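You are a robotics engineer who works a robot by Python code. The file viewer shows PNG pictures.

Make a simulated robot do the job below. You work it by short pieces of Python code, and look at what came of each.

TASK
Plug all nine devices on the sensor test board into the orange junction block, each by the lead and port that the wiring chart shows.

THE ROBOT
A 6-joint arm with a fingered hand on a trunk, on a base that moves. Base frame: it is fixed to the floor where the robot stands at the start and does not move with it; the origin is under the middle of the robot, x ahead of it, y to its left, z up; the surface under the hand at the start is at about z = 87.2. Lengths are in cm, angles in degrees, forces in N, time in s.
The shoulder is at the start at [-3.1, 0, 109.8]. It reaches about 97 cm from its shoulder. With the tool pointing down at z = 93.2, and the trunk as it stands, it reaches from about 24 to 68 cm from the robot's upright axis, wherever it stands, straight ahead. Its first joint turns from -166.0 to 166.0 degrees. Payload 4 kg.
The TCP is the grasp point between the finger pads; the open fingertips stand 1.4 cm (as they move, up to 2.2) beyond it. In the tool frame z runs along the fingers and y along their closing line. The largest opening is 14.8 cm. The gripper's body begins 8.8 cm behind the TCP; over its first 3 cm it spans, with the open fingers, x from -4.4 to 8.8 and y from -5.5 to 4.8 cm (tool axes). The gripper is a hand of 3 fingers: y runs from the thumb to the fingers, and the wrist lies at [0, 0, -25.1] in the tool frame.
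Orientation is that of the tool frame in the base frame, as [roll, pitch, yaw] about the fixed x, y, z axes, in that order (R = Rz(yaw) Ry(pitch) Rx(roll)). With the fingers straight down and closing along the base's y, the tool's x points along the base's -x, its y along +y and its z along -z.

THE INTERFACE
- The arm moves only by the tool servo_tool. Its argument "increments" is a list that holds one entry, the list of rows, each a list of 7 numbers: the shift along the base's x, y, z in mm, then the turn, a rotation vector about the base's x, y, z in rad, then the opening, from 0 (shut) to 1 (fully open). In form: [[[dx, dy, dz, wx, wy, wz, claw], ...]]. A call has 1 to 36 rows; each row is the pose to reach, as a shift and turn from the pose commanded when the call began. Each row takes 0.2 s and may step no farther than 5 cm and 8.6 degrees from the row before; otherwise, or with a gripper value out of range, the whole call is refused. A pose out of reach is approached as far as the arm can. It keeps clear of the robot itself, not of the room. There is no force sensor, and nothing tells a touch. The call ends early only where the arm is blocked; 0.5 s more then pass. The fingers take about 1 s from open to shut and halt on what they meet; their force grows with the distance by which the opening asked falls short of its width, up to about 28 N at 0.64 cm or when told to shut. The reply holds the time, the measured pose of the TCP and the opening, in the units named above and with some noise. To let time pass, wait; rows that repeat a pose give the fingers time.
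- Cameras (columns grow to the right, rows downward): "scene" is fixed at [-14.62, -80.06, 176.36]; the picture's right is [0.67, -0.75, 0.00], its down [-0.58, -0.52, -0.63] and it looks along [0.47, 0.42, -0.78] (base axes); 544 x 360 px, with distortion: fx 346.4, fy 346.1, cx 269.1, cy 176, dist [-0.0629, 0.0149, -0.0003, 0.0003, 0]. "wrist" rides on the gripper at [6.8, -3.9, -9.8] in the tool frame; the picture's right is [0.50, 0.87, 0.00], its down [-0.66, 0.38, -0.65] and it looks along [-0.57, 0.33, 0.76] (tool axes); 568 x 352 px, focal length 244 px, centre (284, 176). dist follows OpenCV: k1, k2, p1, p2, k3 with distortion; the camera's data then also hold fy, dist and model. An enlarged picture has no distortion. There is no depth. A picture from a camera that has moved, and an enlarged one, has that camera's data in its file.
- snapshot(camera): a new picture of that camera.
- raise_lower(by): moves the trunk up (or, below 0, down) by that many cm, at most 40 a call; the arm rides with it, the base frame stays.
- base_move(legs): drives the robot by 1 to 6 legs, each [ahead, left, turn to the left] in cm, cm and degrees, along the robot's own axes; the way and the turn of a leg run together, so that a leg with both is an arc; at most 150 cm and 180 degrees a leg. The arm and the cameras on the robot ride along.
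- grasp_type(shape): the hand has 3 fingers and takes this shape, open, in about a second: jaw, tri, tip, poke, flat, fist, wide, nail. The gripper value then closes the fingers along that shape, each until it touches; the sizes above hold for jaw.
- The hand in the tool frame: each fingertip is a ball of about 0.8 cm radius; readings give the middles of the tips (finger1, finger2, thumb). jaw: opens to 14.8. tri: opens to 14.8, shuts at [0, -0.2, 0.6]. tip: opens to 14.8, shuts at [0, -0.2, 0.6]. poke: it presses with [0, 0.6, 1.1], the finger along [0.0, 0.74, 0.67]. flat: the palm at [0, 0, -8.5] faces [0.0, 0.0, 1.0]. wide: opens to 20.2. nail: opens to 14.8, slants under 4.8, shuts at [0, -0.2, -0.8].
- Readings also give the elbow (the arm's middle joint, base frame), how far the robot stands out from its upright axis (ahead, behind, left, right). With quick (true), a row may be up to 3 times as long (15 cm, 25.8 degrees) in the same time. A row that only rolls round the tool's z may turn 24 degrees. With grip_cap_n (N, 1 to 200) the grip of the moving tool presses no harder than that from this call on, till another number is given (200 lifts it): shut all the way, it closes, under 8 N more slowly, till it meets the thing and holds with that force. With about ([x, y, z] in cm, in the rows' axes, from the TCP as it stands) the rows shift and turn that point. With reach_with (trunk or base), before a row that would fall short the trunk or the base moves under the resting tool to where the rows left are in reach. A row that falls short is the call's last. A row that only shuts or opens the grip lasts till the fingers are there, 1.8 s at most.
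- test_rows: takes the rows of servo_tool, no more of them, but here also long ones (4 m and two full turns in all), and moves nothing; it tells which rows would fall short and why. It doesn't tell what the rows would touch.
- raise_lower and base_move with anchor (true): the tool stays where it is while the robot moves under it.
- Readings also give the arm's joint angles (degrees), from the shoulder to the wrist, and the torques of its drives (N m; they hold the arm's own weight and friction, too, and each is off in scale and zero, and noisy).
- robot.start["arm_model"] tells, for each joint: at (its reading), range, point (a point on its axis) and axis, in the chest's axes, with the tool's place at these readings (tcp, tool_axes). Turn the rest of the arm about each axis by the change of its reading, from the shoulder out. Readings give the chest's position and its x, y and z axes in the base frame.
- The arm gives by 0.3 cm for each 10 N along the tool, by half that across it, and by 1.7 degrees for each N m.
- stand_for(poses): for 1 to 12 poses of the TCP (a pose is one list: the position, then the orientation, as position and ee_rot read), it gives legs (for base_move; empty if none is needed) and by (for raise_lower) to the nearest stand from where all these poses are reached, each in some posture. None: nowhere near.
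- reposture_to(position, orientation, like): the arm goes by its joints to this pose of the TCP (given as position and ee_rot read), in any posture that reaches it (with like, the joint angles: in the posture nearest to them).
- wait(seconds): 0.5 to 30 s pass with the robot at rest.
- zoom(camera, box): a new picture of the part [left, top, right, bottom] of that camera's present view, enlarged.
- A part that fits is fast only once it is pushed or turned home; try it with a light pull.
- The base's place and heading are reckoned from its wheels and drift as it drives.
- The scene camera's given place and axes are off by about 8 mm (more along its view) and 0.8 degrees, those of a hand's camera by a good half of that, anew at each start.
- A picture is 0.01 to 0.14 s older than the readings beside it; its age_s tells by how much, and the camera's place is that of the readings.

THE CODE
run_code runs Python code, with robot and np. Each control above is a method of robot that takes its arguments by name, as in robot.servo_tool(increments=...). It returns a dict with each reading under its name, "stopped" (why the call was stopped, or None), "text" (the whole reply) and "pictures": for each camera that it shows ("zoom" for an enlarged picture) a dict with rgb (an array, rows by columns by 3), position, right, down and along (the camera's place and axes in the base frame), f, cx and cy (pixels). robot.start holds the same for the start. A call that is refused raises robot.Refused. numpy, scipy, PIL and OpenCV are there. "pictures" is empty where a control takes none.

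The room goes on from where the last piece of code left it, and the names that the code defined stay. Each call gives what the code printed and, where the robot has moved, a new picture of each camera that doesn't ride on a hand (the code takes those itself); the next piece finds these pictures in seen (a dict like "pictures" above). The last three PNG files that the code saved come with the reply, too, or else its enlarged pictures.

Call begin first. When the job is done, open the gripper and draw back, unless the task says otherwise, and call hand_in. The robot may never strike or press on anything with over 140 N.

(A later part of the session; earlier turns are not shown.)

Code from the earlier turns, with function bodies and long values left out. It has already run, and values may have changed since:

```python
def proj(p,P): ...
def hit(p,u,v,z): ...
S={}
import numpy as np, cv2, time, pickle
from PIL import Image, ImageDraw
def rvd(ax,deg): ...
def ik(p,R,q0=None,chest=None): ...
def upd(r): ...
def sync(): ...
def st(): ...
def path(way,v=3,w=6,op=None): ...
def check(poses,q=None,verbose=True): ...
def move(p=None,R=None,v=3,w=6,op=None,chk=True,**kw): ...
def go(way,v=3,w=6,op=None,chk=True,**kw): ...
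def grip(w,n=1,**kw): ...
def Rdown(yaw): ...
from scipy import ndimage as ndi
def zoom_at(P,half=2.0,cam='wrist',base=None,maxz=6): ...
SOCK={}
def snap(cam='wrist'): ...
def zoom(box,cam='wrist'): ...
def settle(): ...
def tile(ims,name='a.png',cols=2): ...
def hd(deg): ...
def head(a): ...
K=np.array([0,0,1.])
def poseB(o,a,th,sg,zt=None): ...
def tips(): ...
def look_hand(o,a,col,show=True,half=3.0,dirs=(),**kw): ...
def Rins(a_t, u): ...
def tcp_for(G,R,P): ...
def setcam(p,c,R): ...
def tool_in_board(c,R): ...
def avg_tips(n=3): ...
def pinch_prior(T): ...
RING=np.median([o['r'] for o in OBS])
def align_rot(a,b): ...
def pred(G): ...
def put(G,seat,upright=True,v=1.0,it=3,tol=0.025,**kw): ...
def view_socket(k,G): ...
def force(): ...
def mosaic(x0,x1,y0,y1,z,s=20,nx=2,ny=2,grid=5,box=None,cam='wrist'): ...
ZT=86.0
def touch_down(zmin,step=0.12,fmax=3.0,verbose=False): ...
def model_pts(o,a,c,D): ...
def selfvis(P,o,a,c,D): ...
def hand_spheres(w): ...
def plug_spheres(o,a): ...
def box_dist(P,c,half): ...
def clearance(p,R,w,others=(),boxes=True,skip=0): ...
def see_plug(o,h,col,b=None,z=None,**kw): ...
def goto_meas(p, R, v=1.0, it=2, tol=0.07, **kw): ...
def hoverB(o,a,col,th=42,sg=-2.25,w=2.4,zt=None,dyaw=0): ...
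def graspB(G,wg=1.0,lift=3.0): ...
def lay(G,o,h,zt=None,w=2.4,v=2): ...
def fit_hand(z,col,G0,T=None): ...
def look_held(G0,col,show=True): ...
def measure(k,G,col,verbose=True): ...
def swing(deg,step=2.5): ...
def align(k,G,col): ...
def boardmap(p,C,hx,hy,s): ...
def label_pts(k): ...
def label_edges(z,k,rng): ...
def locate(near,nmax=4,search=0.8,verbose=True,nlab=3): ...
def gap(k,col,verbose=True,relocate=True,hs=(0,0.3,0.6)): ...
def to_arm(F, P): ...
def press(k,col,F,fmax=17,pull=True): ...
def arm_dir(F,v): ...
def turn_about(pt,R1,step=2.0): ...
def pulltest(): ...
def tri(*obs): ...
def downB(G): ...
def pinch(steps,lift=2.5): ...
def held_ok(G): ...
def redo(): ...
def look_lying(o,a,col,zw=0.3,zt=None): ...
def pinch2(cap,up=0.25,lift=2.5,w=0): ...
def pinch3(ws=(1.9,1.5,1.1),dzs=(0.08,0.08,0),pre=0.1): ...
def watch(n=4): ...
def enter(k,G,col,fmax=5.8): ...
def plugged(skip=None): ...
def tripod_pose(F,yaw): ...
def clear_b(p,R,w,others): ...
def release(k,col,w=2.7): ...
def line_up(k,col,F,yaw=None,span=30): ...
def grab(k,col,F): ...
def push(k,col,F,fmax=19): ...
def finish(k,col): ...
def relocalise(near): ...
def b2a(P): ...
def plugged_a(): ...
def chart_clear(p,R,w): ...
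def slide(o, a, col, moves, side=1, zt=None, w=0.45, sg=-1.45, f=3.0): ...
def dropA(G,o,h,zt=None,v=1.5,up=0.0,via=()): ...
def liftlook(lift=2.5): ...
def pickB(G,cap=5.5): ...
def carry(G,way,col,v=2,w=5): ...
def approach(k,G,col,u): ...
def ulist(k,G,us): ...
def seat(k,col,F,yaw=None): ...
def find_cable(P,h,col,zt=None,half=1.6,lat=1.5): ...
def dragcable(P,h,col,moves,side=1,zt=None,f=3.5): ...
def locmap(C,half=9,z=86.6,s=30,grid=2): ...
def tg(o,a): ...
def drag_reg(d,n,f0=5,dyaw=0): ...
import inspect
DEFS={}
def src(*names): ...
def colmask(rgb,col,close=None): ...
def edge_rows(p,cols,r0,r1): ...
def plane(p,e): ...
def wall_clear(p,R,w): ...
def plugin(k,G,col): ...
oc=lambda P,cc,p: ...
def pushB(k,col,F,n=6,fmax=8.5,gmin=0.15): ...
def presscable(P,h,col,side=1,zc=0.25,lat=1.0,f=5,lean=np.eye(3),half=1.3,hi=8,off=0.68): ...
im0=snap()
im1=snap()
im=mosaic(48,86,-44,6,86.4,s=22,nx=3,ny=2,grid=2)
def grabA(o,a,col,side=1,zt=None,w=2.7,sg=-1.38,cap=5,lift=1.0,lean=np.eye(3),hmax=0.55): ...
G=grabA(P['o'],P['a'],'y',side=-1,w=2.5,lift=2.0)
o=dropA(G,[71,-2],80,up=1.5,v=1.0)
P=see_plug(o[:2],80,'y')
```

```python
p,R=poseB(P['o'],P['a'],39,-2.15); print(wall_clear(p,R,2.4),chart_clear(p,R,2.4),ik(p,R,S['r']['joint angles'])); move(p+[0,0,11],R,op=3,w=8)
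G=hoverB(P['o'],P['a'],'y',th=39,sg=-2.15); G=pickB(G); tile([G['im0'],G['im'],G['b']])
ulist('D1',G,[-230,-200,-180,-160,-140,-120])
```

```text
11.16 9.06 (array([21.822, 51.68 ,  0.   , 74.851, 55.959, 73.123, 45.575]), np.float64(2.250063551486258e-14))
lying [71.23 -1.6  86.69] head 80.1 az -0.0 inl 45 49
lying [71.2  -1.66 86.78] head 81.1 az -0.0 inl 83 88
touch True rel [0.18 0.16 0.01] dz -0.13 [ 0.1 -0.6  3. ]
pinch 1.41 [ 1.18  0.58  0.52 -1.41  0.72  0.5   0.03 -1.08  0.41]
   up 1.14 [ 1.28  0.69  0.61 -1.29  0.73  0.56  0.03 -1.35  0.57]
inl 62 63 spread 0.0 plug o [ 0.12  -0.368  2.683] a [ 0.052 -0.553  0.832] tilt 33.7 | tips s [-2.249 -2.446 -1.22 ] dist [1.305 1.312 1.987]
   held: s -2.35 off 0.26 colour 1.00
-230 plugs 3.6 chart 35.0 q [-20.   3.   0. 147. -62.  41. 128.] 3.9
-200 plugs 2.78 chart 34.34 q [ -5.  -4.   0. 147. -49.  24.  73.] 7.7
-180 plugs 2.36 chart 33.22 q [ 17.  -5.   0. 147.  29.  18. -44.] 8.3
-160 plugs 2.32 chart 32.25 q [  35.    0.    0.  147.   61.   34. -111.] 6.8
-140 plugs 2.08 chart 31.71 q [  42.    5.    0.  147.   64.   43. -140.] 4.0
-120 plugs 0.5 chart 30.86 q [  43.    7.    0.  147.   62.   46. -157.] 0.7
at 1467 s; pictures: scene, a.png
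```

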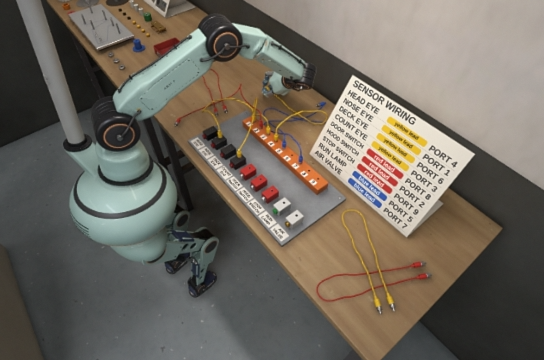

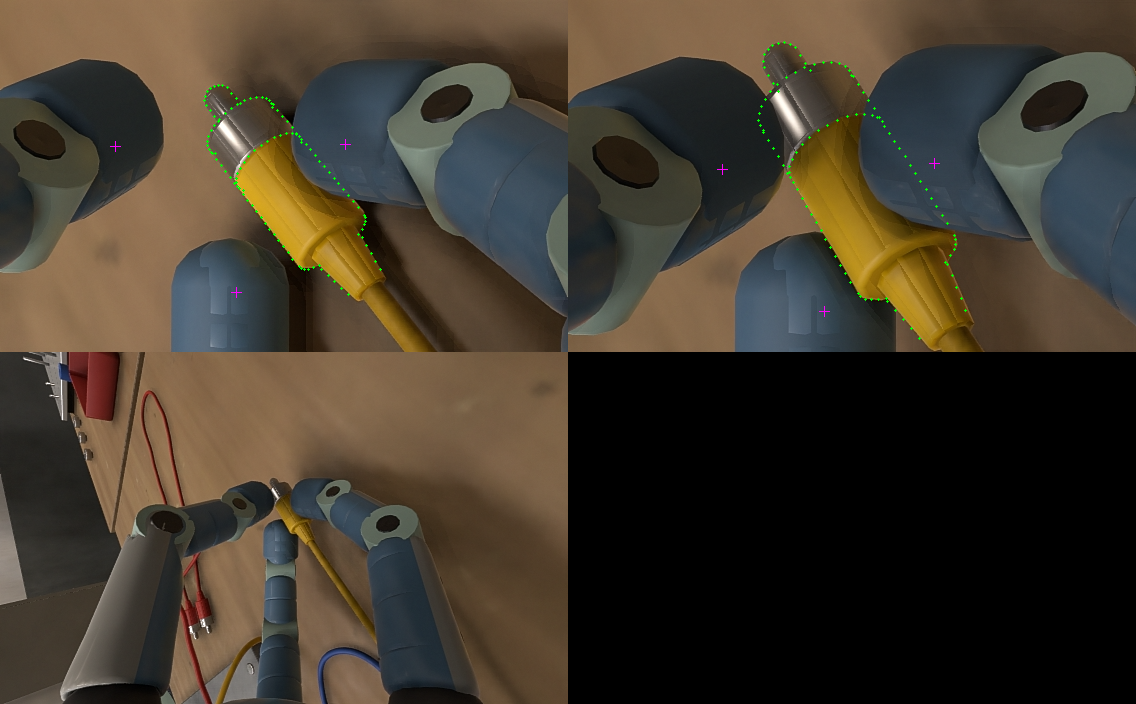

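```python
for u in (50,70,85,100,115):
    R=Rins(G['a'],u); p=tcp_for(G,R,b2a(SOCK['D1'])+[0,0,0.3]); c=clearance(p,R,1.1,plugged_a()); q,e=ik(p,R,[-20,10,0,130,-50,50,110]); q2,e2=ik(p+[0,0,12],R,q)
    Rt=Rdown(u+180); q3,e3=ik(b2a(SOCK['D1'])+[0,0,2.6],Rt,q)
    print(u,min(v for n,v in c.items() if n[:2]=='pl'),np.round(q),round(e,1),round(e2,1),'tripod',np.round(q3),round(e3,1))
tile([zoom([175,90,255,150],'scene')])
```

```text
50 3.97 [ -7.  16.   0. 125. -23.  60. 156.] 0.0 0.0 tripod [ 11.  -1.   0. 143.   4.  29. 115.] 0.0
70 4.44 [-13.  13.   0. 132. -34.  55. 152.] 0.0 0.0 tripod [ 11.  -1.   0. 143.   4.  29.  95.] 0.0
85 4.61 [-17.  10.   0. 138. -43.  50. 149.] 0.0 0.0 tripod [ 11.  -1.   0. 143.   4.  29.  80.] 0.0
100 4.3 [-20.   7.   0. 144. -54.  46. 148.] 0.0 0.0 tripod [ 11.  -1.   0. 143.   4.  29.  65.] 0.0
115 3.96 [-21.   5.   0. 147. -60.  43. 142.] 1.5 0.0 tripod [ 11.  -1.   0. 143.   4.  29.  50.] 0.0
at 1467 s; pictures: a.png
```

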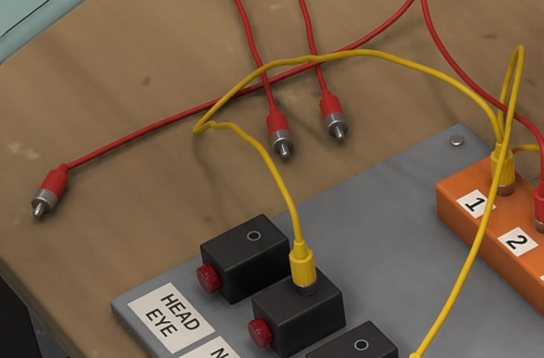

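```python
u=72; R=Rins(G['a'],u); D=b2a(SOCK['D1'])
way=[(np.array([68,-3,102.]),S['cR']),(tcp_for(G,R,[54,-3,107]),R),(tcp_for(G,R,D+[-4.5,1.5,15]),R),(tcp_for(G,R,D+[-4.5,1.0,4]),R)]
ps=path(way,2,5,None); print(check(ps,verbose=False))
G=carry(G,way[:3],'y'); tile([G['im'],G['b'],zoom([165,45,335,160],'scene')])
```

```text
(np.float64(3.968639040524845e-09), np.float64(5.676536144341327), array([-18.086,   3.142,   0.   , 138.993, -31.895,  58.443, 151.456]))
  tilt 36 57 61   held: s -2.27 off 0.26 colour 1.00
  tilt 38 58 62   held: s -2.30 off 0.34 colour 1.00
  tilt 38 57 62   held: s -2.28 off 0.33 colour 0.80
at 1477 s; pictures: scene, a.png
```

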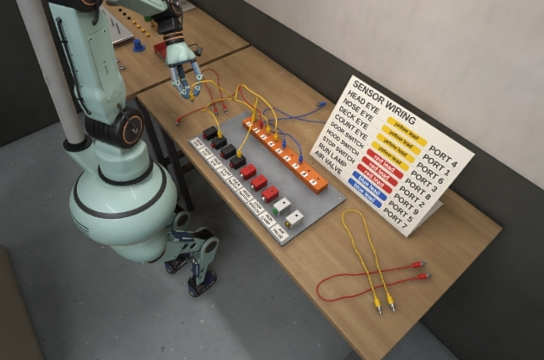

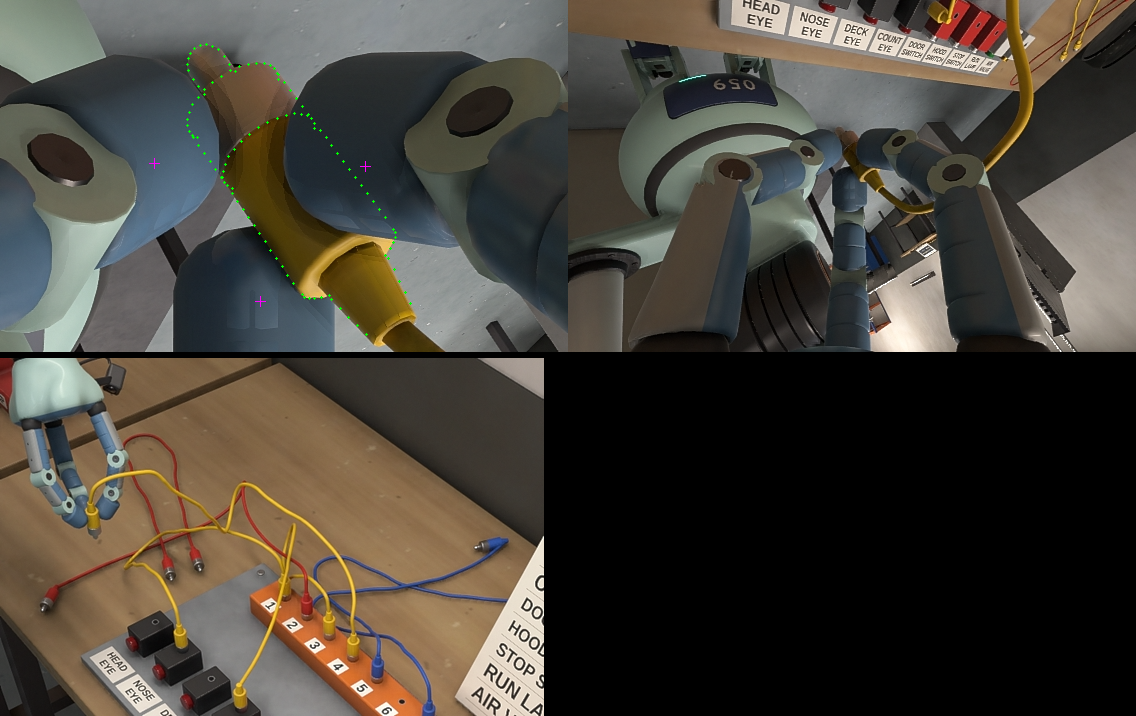

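```python
G=carry(G,way[3:],'y',v=1.5); R=Rins(G['a'],u); G=carry(G,[(tcp_for(G,R,D+[0,0,3.3]),R)],'y',v=1.0); s0=zoom([175,80,265,150],'scene')
G=approach('D1',G,'y',u); tile([G['im'],G['b'],s0,zoom([175,80,265,150],'scene')])
```

```text
tilt 37 61 63   held: s -2.27 off 0.37 colour 0.90
  tilt 38 57 61   held: s -2.26 off 0.38 colour 0.70
rings ['D1', 'D3', 'D5', 'P9'] labels ['D4', 'D5', 'D6', 'P6', 'P7'] 42 rot [ 0.06  0.03 -0.08] shift [-0.07 -0.06  0.08] res 0.6
inl 59 61 spread 0.0 plug o [-0.013 -0.421  2.624] a [-0.024 -0.609  0.793] tilt 37.5 | tips s [-2.366 -2.265 -0.965] dist [1.239 1.271 1.951]
  seat [-0.107 -0.28   3.059] tip [-0.113 -0.279  2.309] axis [-0.008  0.001 -1.   ]
rings ['D1', 'D3', 'D5', 'P9'] labels ['D4', 'D5', 'D6', 'P5', 'P6'] 39 rot [-0.09  0.02 -0.09] shift [-0.04 -0.03  0.2 ] res 0.6
inl 57 62 spread 0.0 plug o [ 0.071 -0.389  2.625] a [ 0.012 -0.604  0.797] tilt 37.2 | tips s [-2.305 -2.292 -0.96 ] dist [1.242 1.277 1.973]
  seat [ 0.1   -0.058  2.101] tip [ 0.125 -0.069  1.352] axis [ 0.033 -0.015 -0.999]
rings ['D3', 'D5', 'P9'] labels ['D5', 'D6', 'D7', 'P5', 'P6'] 39 rot [-0.09  0.11 -0.14] shift [-0.17 -0.    0.16] res 0.6
inl 59 61 spread 0.0 plug o [ 0.074 -0.429  2.586] a [ 0.02  -0.612  0.79 ] tilt 37.8 | tips s [-2.331 -2.228 -0.933] dist [1.278 1.251 1.926]
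  seat [0.013 0.035 1.319] tip [0.045 0.029 0.57 ] axis [ 0.043 -0.008 -0.999]
   held: s -2.28 off 0.38 colour 0.67
at 1487 s; pictures: scene, a.png
```

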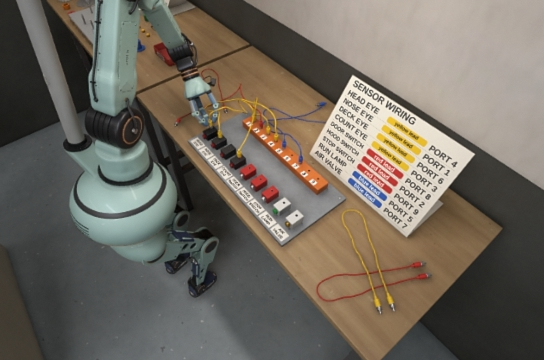

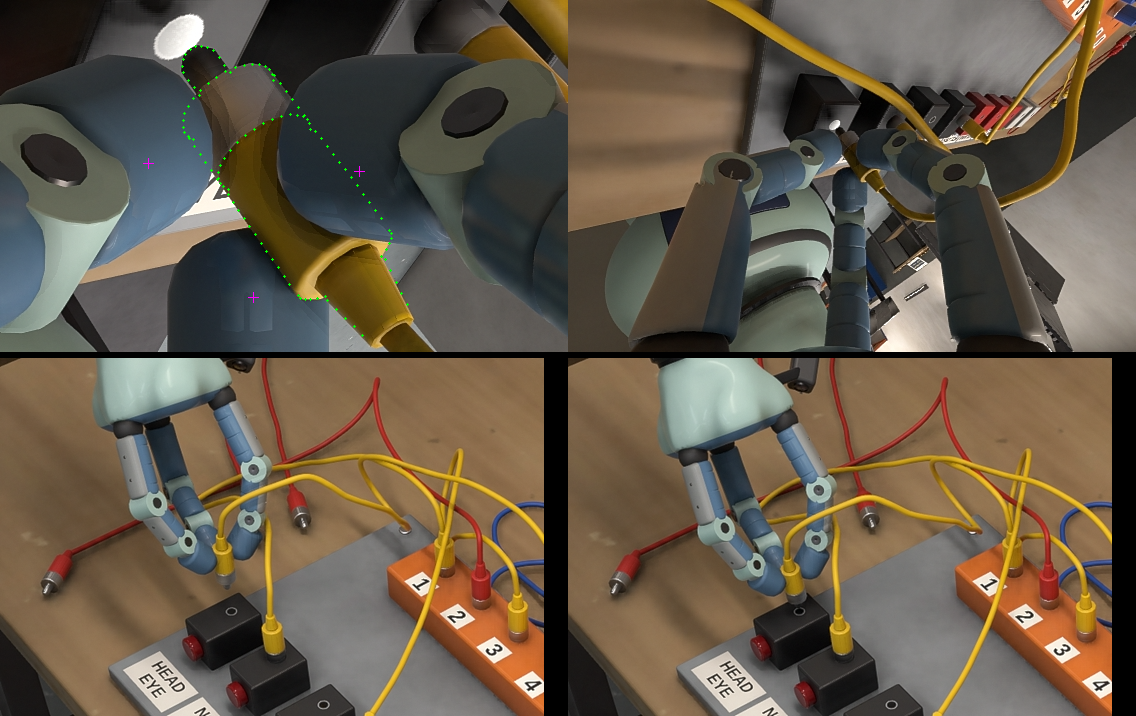

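```python
c,Rc=S['loc']; z=setcam(zoom_at(SOCK['D1'],1.0,base=S['locb']),c,Rc)
g=np.asarray(z['rgb']).astype(float).min(2); lab,n=ndi.label(g>170); uv0=proj(z,SOCK['D1']); i=lab[int(uv0[1]),int(uv0[0])]; yy,xx=np.where(lab==i)
Pd=np.array([hit(z,x+.5,y+.5,SOCK['D1'][2]) for x,y in zip(xx[::20],yy[::20])]); print(i,len(xx),'centre',np.round((Pd.max(0)+Pd.min(0))/2-SOCK['D1'],3),'size',np.round(np.ptp(Pd,axis=0),2))
im=Image.fromarray(np.asarray(z['rgb']).astype(np.uint8)); d=ImageDraw.Draw(im); d.line([tuple(q) for q in proj(z,np.array([SOCK['D1']+RING*hd(t) for t in range(0,361,15)]))],fill=(255,0,0)); tile([im])
```

```text
1 2719 centre [ 0.024 -0.002  0.   ] size [0.74 0.78 0.  ]
at 1487 s; pictures: a.png
```

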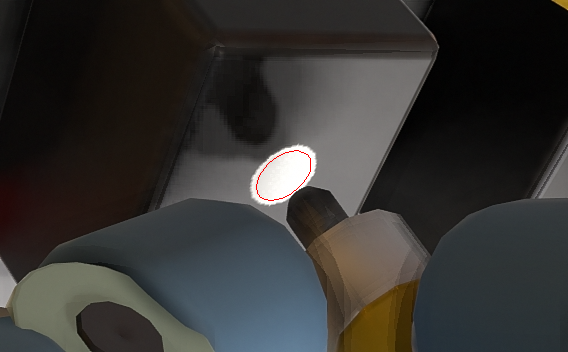

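```python
def enter2(k,G,col,fmax=8.5):
    ok=enter(k,G,col); F=gap(k,col,hs=(0.3,0.5,0.7)); F['ok']=ok and F['gap']<0.75 and np.hypot(*(F['o']-SOCK[k])[:2])<0.2
    if F['ok'] and F['gap']>0.42: F=pushB(k,col,F,n=5,fmax=fmax,gmin=0.42); F['ok']=True
    tile([F['im'],snap()]); return F
F=enter2('D1',G,'y')
```

```text
start [0.04 0.03] 1.32
   [0.11 0.02] 0.77 [ 0.2 -0.6  2.3]
   [-0.02 -0.03] 0.77 [ 0.1 -0.6  3.1]
   [0.02 0.1 ] 0.73 [ 0.6 -0.6  3.9]
   [-0.02  0.05] 0.61 [ 0.3 -0.2  6.3]
rings ['D3', 'D5'] labels ['D2', 'D5', 'D6', 'P5', 'P6'] 41 rot [-0.05  0.03 -0.08] shift [-0.07  0.02  0.21] res 0.6
gap D1 [-0.03  0.02  0.62] axis [ 0.03 -0.02 -1.  ] inl 47 53 [(0.33, 29), (0.62, 47), (0.62, 47), (0.6, 21)]
[-0.1  0.5  8.7] gap 0.52 [ 0.02 -0.01] 44 tipz [2.7  2.47 1.3 ] s 2.06 w 1.12
at 1490 s; pictures: scene, a.png
```

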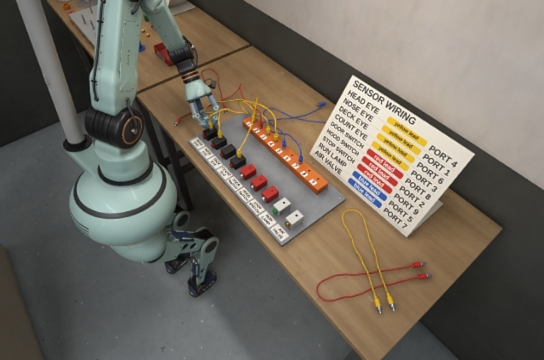

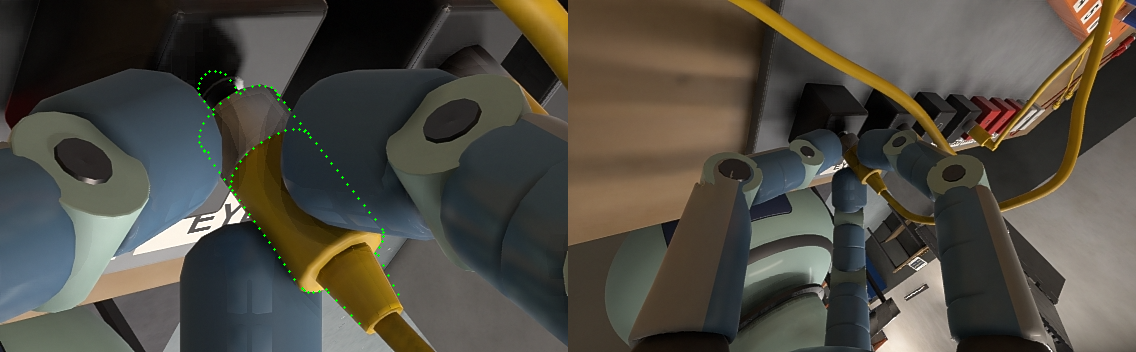

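```python
F=pushB('D1','y',F,n=3,fmax=11,gmin=0.36)
def release(k,col,w=2.7):
    move(S['cp']+[0,0,0.3],None,v=0.2); f=force(); grip(w,5,grip_cap_n=200); settle(); move(S['cp']+[0,0,0.25],None); settle()
    return gap(k,col,hs=(0.3,0.6))
F=release('D1','y'); tile([F['im'],snap(),zoom([175,80,265,150],'scene')])
```

```text
[-0.3  0.4  9.1] gap 0.50 [0.   0.02] 48 tipz [2.62 2.54 1.22] s 2.08 w 1.16
[0.  0.5 6.6] gap 0.46 [0.02 0.07] 46 tipz [2.36 2.38 0.97] s 1.91 w 1.11
[1.2 0.7 5.7] gap 0.45 [0.01 0.07] 31 tipz [2.14 2.06 1.  ] s 1.64 w 1.05
rings ['D3', 'D5', 'P9'] labels ['D2', 'D7', 'D8', 'P5', 'P6'] 36 rot [-0.1   0.12 -0.12] shift [-0.16 -0.11  0.21] res 0.7
gap D1 [-0.02 -0.05  0.45] axis [ 0.04  0.07 -1.  ] inl 78 87 [(0.45, 77), (0.45, 78), (0.45, 78)]
at 1496 s; pictures: scene, a.png
```

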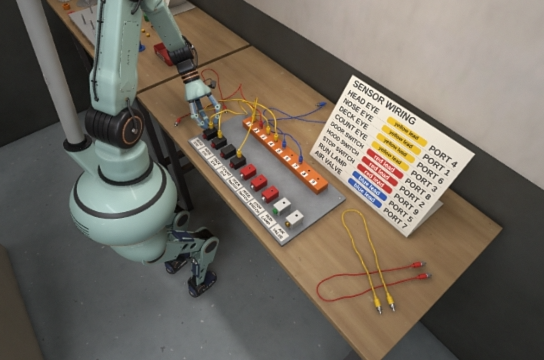

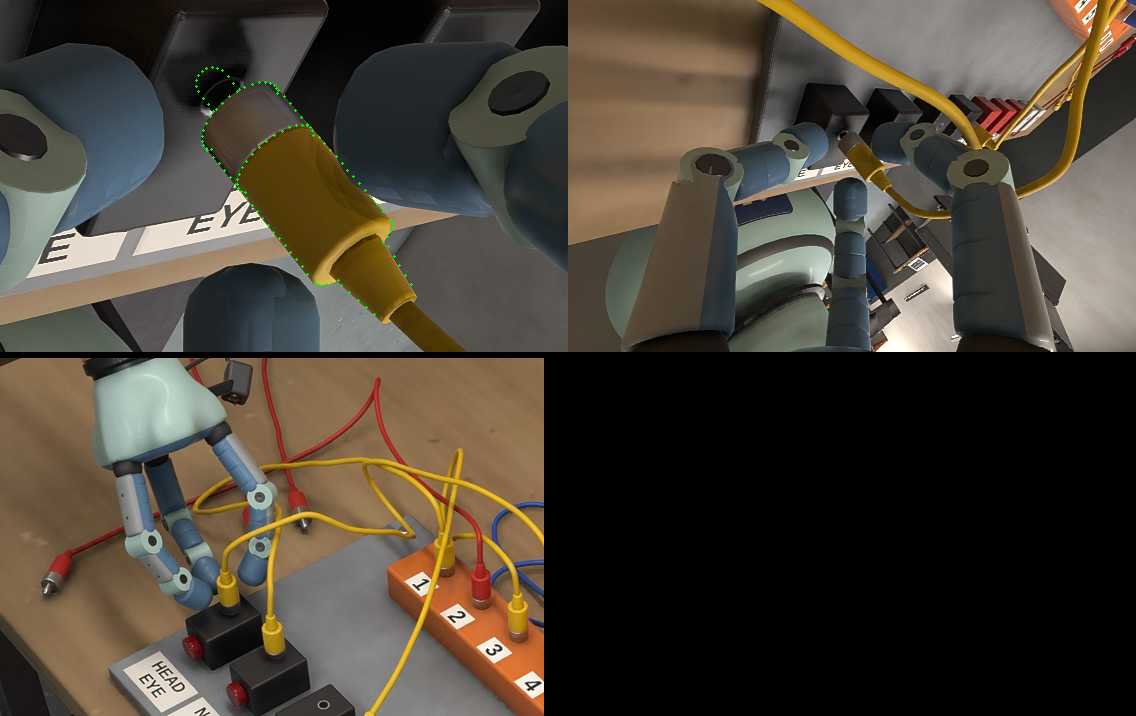

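```python
def seat2(k,col,F,yaw=None,span=30):
    F=line_up(k,col,F,yaw=yaw,span=span)
    if F['gap']>0.8 or F['a'][2]>-0.96 or F['nin']<35: tile([F['im'],snap()]); raise RuntimeError('check plug')
    F=grab(k,col,F); F['gap']=min(F['gap'],0.62); F=push(k,col,F); F=finish(k,col); tile([F['im'],snap()]); return F
F=seat2('D1','y',F,yaw=-80,span=10)
```

```text
yaw -80 clear 0.5
rings ['D3'] labels ['D3', 'D4', 'D5', 'P1', 'P2'] 111 rot [-0.    0.02  0.05] shift [-0.07 -0.18  0.16] res 0.3
gap D1 [-0.04 -0.06  0.37] axis [ 0.08  0.1  -0.99] inl 83 88 [(0.37, 82), (0.37, 82), (0.37, 83), (0.37, 82)]
   in tool [-0.18  0.02  0.77] [ 0.04 -0.02  1.  ]
grab 1.69 [ 1.26  0.56  0.38 -1.02  0.62  0.34 -0.01 -1.2   0.44]
gap D1 [-0.02 -0.01  0.38] axis [ 0.03  0.02 -1.  ] inl 34 35 [(0.38, 34), (0.38, 32), (0.38, 32), (0.38, 31)]
   centre [-0.11 -0.14  2.6 ]
push [(-0.06, 5.2), (0.03, 7.7), (0.16, 10.3), (0.35, 9.9), (0.52, 13.8), (0.55, 14.6), (0.65, 18.0), (0.72, 25.8)] [-2.2 -2.7 25.8] [-0.07  0.02 -0.81]
rings [] labels ['D3', 'D4', 'D5', 'P1', 'P2'] 92 rot [ 0.03  0.01 -0.04] shift [-0.06 -0.2   0.16] res 0.4
gap D1 [0.01 0.01 0.09] axis [-0.04 -0.04 -1.  ] inl 31 32 [(0.09, 31), (0.09, 31), (0.9, 16), (0.13, 18), (0.09, 31)]
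pull True [(0.03, 18.4), (0.08, 14.9), (0.17, 4.8), (0.19, 3.8), (0.17, 4.9), (0.2, 2.0), (0.21, -1.4), (0.43, -3.5), (0.48, -3.3), (0.37, -9.2)]
  back [ 0.6 -0.2  0.7] 0.35
rings ['D3'] labels ['D3', 'D4', 'D5', 'P1', 'P2'] 101 rot [ 0.03  0.07 -0.01] shift [-0.04 -0.17  0.09] res 0.5
gap D1 [ 0.    0.   -0.02] axis [-0.01 -0.04 -1.  ] inl 71 73 [(-0.02, 71), (-0.03, 71), (-0.02, 71), (-0.02, 71)]
DONE D1
at 1518 s; pictures: scene, a.png
```

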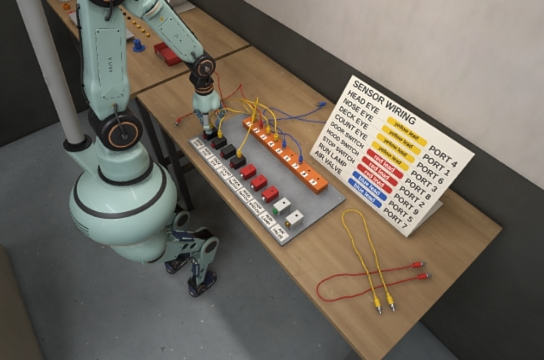

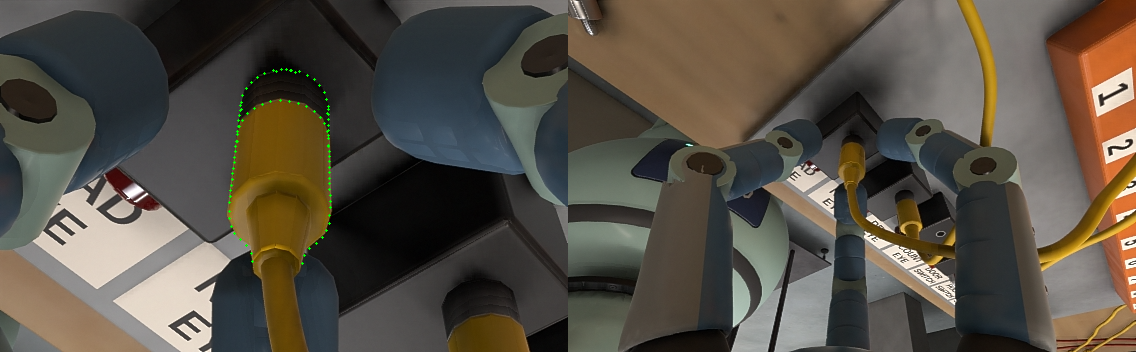

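```python
move(S['cp']+[0,0,16],None,v=1.2,op=4.5)
go([([44,3,116],Rdown(-10)),([46,6,121],rvd([0,1,0],5)@Rdown(60))],w=8,op=14.8); settle()
im=mosaic(26,76,-24,36,86.6,s=17,nx=3,ny=2); im.save('m.png'); tile([zoom([165,55,340,175],'scene'),snap()])
```

```text
at 1526 s; pictures: scene, m.png, a.png
```

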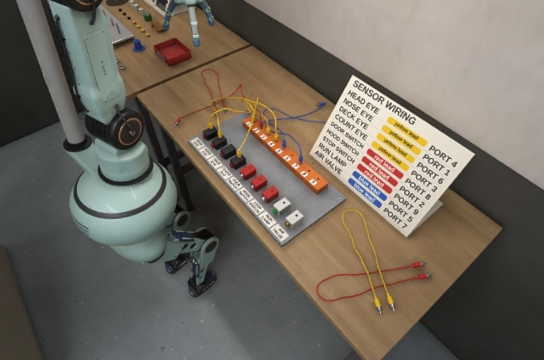

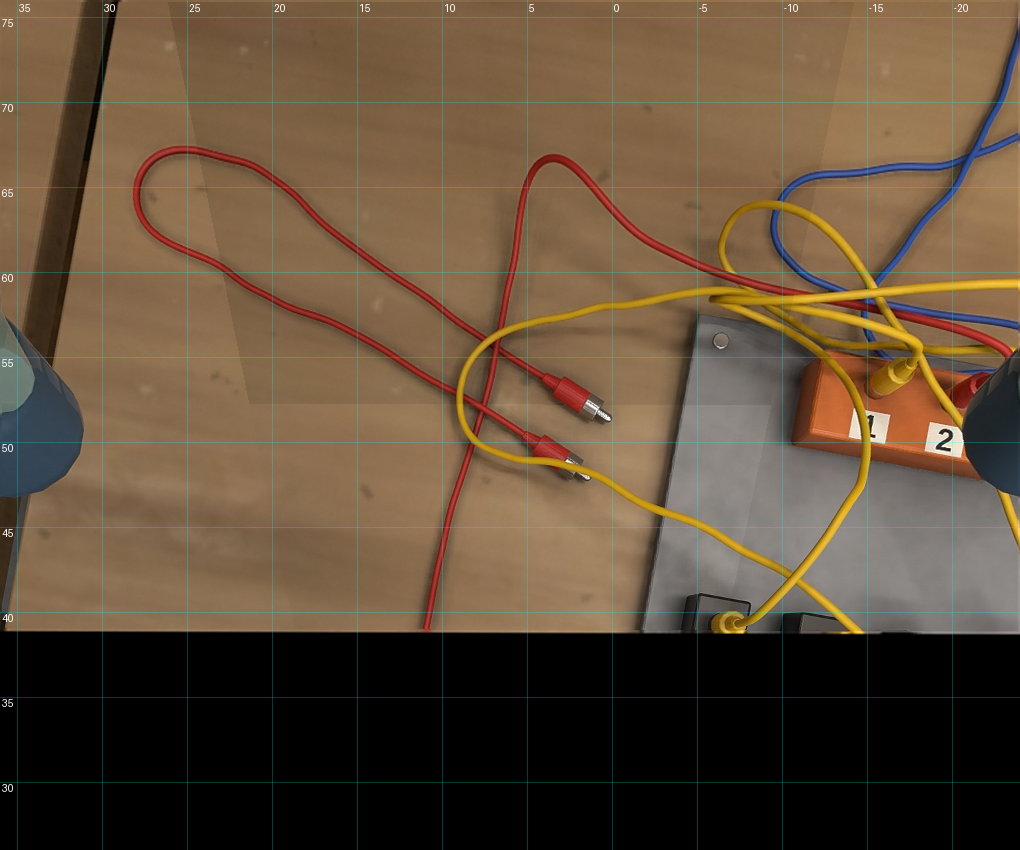

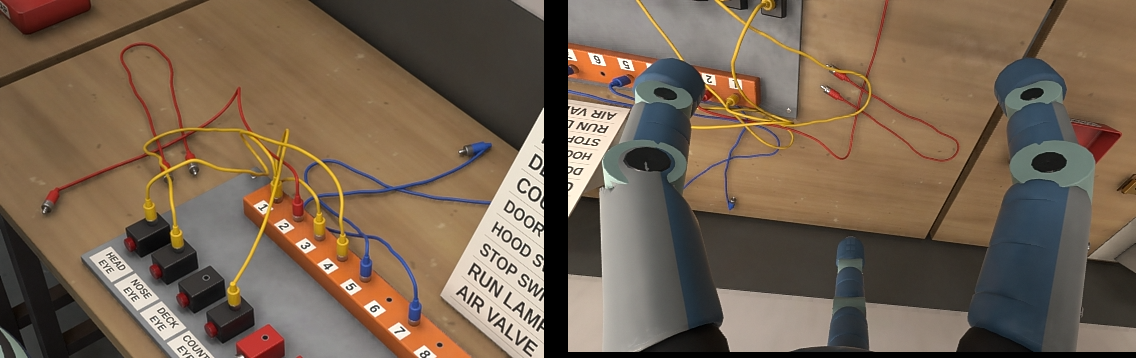

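```python
print({k:v for k,v in S['r'].items() if k not in('pictures','text')})
tile([zoom_at([53.5,7,86.5],4),zoom([60,170,400,360],'scene')])
```

```text
{'stopped': None, 'clock': 1526.1, 'position': [45.89, 5.8, 121.19], 'ee_rot': [-177.9, -4.3, 149.8], 'grip_width': 14.79, 'shape': 'jaw', 'fingertips': [[7.08, 4.1, 0.59], [-7.03, 4.11, 0.59], [0.01, -8.14, 0.61]], 'joint angles': [-10.4, -9.6, 0.0, 99.1, -0.5, 86.5, -49.6], 'joint torques': [-0.19, -8.64, -0.23, -7.69, -0.01, 0.05, 0.05], 'elbow': [13.78, -0.42, 147.13], 'trunk travel left (down, up)': [-25.0, 6.7], 'robot x, y, heading': [13.63, 0.16, 0.0], 'stands out': [41.4, 29.3, 35.5, 26.0], 'chest position': [7.48, 0.1, 110.31], 'chest axes': [[0.988, -0.0011, -0.1542], [0.0011, 1.0, 0.0], [0.1542, -0.0002, 0.988]]}
at 1526 s; pictures: a.png
```

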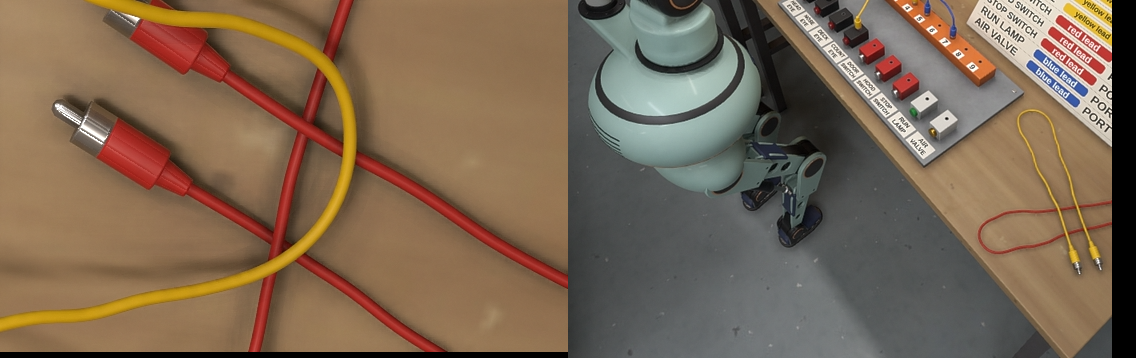

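```python
r=robot.base_move(legs=[[-17,0,0],[0,-45,0]]); upd(r); sync(); st(); print(r['robot x, y, heading'],r['stopped'])
move([36,-44,106],rvd([0,1,0],-5)@Rdown(70),op=14.8); settle(); relocalise('P8'); tile([snap()])
```

```text
p [28.0, -40.1, 121.08] rot [-177.8, -4.3, 149.4] w 14.79 q [-10.4, -9.6, 0.0, 99.1, -0.5, 86.5, -49.6] t 1531.5 stop None
[-4.51, -45.79, -0.7] None
rings ['P8', 'P9', 'P6', 'D7', 'D6'] labels ['P8', 'P7', 'P9', 'D4'] 106 rot [-0.01 -0.06 -0.29] shift [0.57 0.85 0.11] res 0.3
rings ['P8', 'P9', 'P6', 'D7', 'D6'] labels ['P8', 'P7', 'P9', 'D4', 'D3'] 122 rot [-0.01 -0.06  0.01] shift [-0.  0. -0.] res 0.3
boff [0.31 0.92 0.01] yaw 0.24
at 1534 s; pictures: scene, a.png
```

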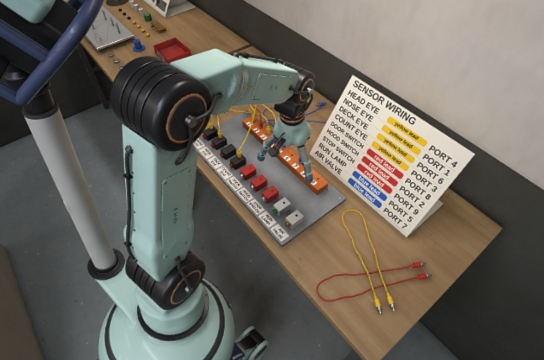

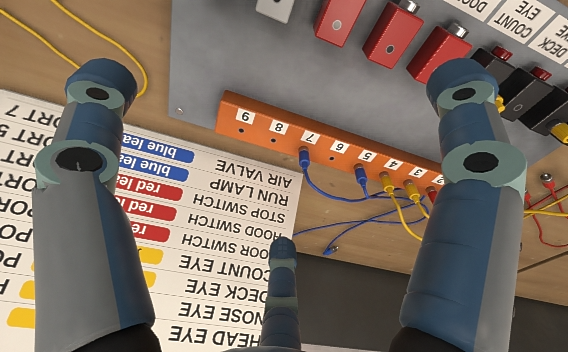

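```python
move([30,-70,112],rvd([0,1,0],5)@Rdown(60),op=14.8); settle()
im=mosaic(12,56,-98,-52,86.6,s=22,nx=2,ny=2); im.save('m.png'); tile([snap()])
```

```text
at 1537 s; pictures: scene, m.png, a.png
```

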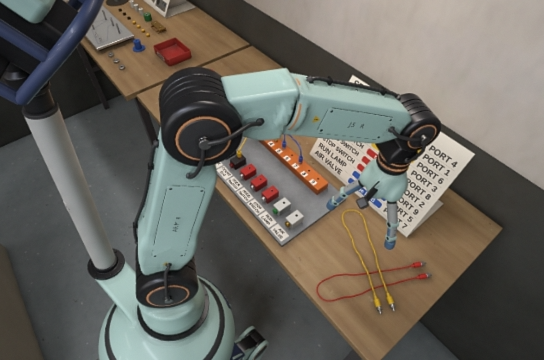

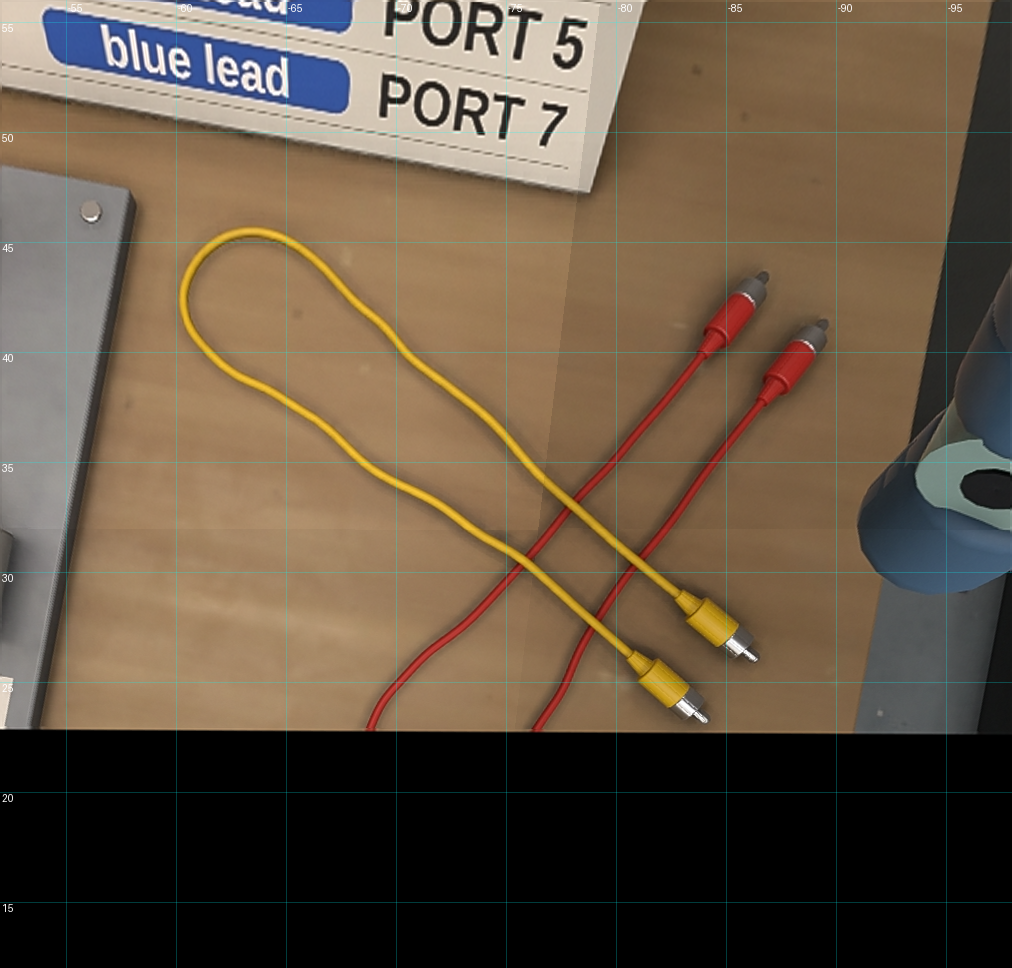

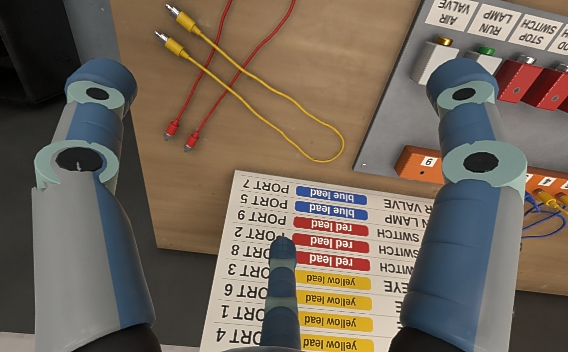

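```python
Pa=see_plug([23.6,-83.5],-132,'y'); Pb=see_plug([26.4,-85.8],-130,'y')
for nm,A,B in(('a',Pa,Pb),('b',Pb,Pa)):
  for w in(2.4,2.1):
    p,R=poseB(A['o'],A['a'],39,-2.15); print(nm,w,clearance(p,R,w,[(B['o'],B['a'])],boxes=False),chart_clear(p,R,w),ik(p,R,S['r']['joint angles']))
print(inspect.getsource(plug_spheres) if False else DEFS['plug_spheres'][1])
G0=dict(a=np.array([0,-0.64,0.77]),o=np.array([0,-0.45,2.45]))
for u in(120,135,150,165,180,200,220):
    R=Rins(G0['a'],u); p=tcp_for(G0,R,b2a(SOCK['P6'])+[0,0,0.3]); c=clearance(p,R,1.1,plugged_a()); q,e=ik(p,R,[0,20,0,110,-30,40,60]); print(u,min(v for n,v in c.items() if n[:2]=='pl'),np.round(q),round(e,1))
tile([Pa['im'],Pb['im']])
```

```text
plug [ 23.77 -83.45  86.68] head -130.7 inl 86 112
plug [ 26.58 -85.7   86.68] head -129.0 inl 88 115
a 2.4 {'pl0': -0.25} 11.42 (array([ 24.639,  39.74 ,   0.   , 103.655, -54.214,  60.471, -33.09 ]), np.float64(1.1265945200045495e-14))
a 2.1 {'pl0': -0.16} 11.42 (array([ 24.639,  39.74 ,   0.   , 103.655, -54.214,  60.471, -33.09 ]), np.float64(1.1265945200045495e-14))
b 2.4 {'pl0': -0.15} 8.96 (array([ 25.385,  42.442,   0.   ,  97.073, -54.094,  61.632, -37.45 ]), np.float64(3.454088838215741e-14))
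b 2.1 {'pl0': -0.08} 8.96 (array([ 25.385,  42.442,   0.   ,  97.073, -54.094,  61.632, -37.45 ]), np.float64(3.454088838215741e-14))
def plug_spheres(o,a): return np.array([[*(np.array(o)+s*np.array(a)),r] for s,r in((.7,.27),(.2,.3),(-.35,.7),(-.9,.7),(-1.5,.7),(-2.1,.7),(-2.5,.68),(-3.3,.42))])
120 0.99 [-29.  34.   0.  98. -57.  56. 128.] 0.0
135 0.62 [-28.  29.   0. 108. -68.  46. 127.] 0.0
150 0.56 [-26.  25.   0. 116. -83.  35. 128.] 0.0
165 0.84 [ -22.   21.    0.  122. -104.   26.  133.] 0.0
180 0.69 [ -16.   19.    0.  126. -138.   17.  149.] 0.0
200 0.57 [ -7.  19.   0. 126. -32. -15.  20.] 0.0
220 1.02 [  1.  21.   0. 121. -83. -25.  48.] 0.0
at 1537 s; pictures: a.png
```

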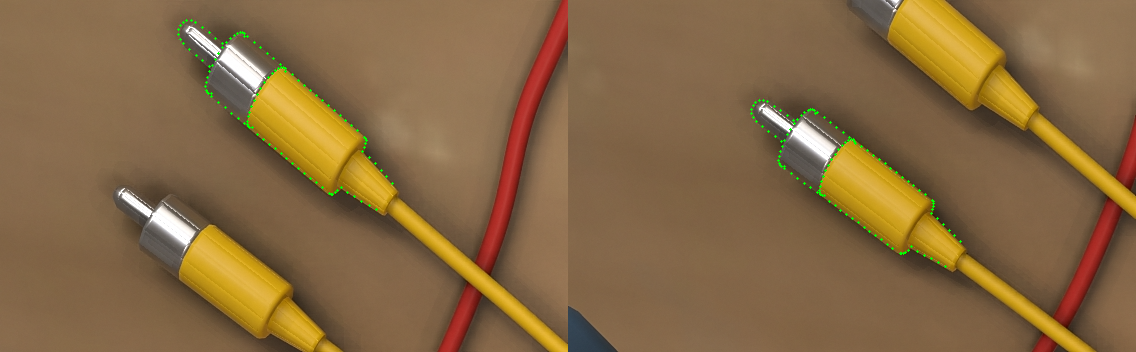

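```python
p,R=poseB(Pa['o'],Pa['a'],39,-2.15); move(p+[0,0,12],R,op=3,w=8)
G=hoverB(Pa['o'],Pa['a'],'y',th=39,sg=-2.15,w=2.3); G=pickB(G); tile([G['im0'],G['im'],G['b']])
```

```text
lying [ 23.77 -83.54  86.67] head -130.9 az -0.0 inl 55 62
lying [ 23.79 -83.52  86.72] head -132.1 az -0.01 inl 82 89
touch True rel [ 0.15 -0.07  0.05] dz 0.02 [0.7 0.4 3.1]
pinch 1.02 [ 1.34  0.79  0.71 -1.27  0.64  0.65  0.12 -1.35  0.56]
   up 1.03 [ 1.17  0.71  0.61 -1.17  0.66  0.53  0.12 -1.35  0.56]
inl 53 57 spread 0.0 plug o [-0.021 -0.504  2.508] a [-0.011 -0.615  0.789] tilt 37.9 | tips s [-2.256 -2.264 -1.018] dist [1.186 1.21  1.869]
   held: s -2.26 off 0.25 colour 1.00
at 1556 s; pictures: scene, a.png
```

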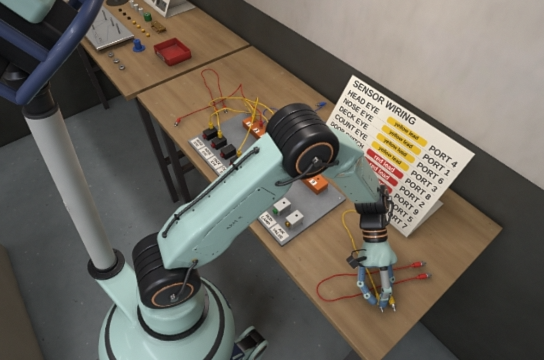

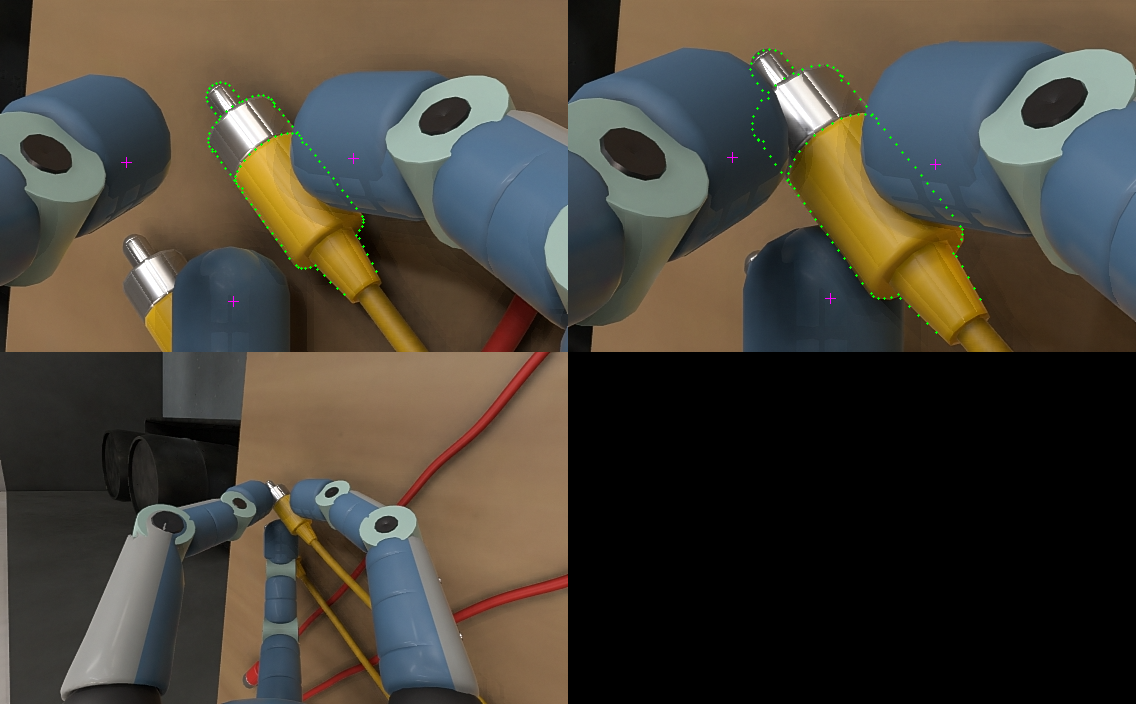

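```python
u=160; R=Rins(G['a'],u); D=b2a(SOCK['P6'])
way=[(np.array([23,-79,97.]),rvd(K,-20)@S['cR']),(np.array([27,-66,107.]),Rdown(-10)),(np.array([38,-46,108.]),Rdown(-20)),(tcp_for(G,R,D+[-1,0,9]),R)]
ps=path(way,2,5,None); print(check(ps,verbose=False),min(chart_clear(q[0],q[1],1.1) for q in ps))
G=carry(G,way,'y'); tile([G['im'],G['b'],zoom([260,130,470,330],'scene')])
```

```text
(np.float64(1.0689127103732346e-08), np.float64(16.713156569031028), array([-23.653,  10.442,   0.   , 119.047, -69.125,  29.26 , 100.427])) 10.31
  tilt 38 49 57   held: s -2.19 off 0.21 colour 1.00
  tilt 41 51 52   held: s -2.18 off 0.24 colour 1.00
  tilt 42 53 55   held: s -2.18 off 0.32 colour 1.00
  tilt 43 51 55   held: s -2.14 off 0.27 colour 1.00
at 1568 s; pictures: scene, a.png
```

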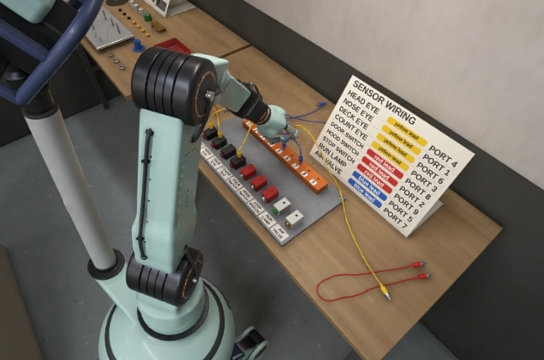

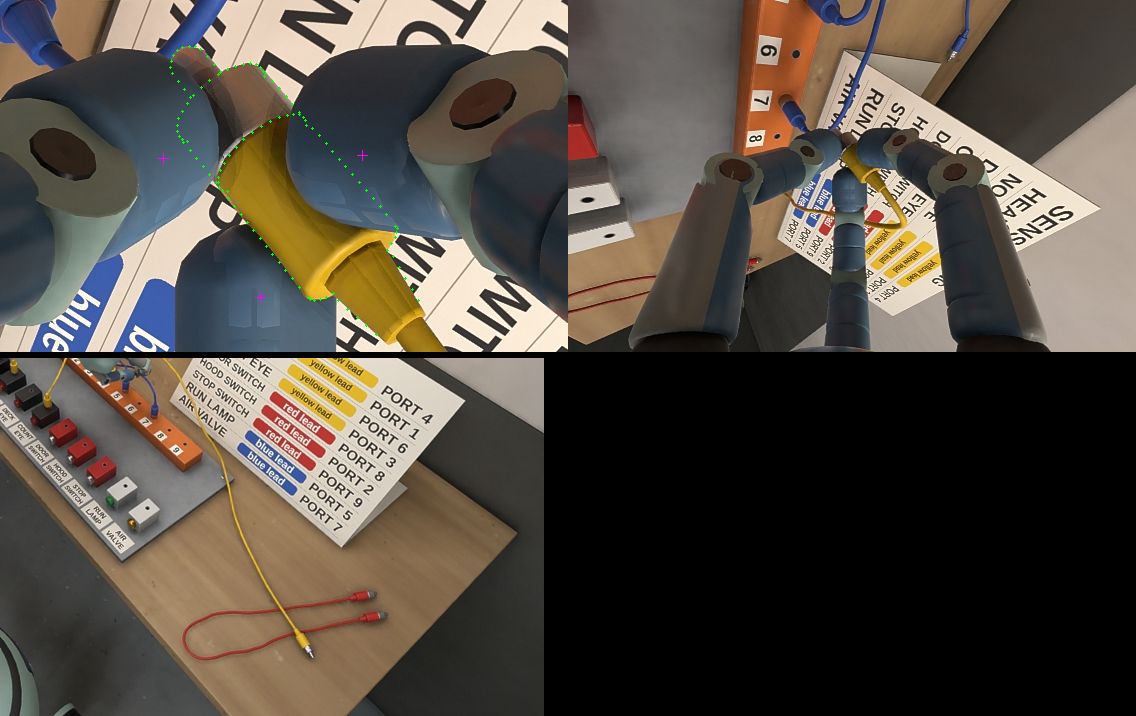

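```python
G=approach('P6',G,'y',u); tile([G['im'],G['b']])
```

```text
rings ['P6', 'P9', 'D9'] labels ['P6', 'P5', 'P9'] 77 rot [-0.12  0.01 -0.13] shift [-0.23 -0.09  0.18] res 0.2
inl 54 55 spread 0.02 plug o [ 0.023 -0.597  2.378] a [ 0.003 -0.677  0.736] tilt 42.6 | tips s [-2.048 -2.2   -0.829] dist [1.206 1.226 1.787]
  seat [-0.091 -0.132  3.003] tip [-0.084 -0.136  2.253] axis [ 0.009 -0.005 -1.   ]
rings ['P6', 'P8', 'P9', 'D9'] labels ['P6', 'P5', 'P8'] 69 rot [-0.17  0.06 -0.02] shift [-0.05 -0.08  0.09] res 0.2
inl 51 55 spread 0.06 plug o [ 0.008 -0.59   2.39 ] a [-0.004 -0.672  0.74 ] tilt 42.3 | tips s [-2.062 -2.197 -0.844] dist [1.206 1.227 1.796]
  seat [ 0.115 -0.068  1.977] tip [ 0.114 -0.078  1.227] axis [-0.001 -0.013 -1.   ]
rings ['P6', 'P8', 'P9', 'D9'] labels ['P6', 'P5', 'P8'] 67 rot [-0.19  0.03 -0.05] shift [-0.19 -0.17  0.05] res 0.2
inl 51 54 spread 0.0 plug o [ 0.039 -0.576  2.376] a [ 0.011 -0.673  0.739] tilt 42.3 | tips s [-2.025 -2.195 -0.821] dist [1.206 1.227 1.797]
  seat [0.011 0.049 1.227] tip [0.014 0.05  0.477] axis [ 0.003  0.002 -1.   ]
   held: s -2.11 off 0.28 colour 0.75
at 1574 s; pictures: scene, a.png
```

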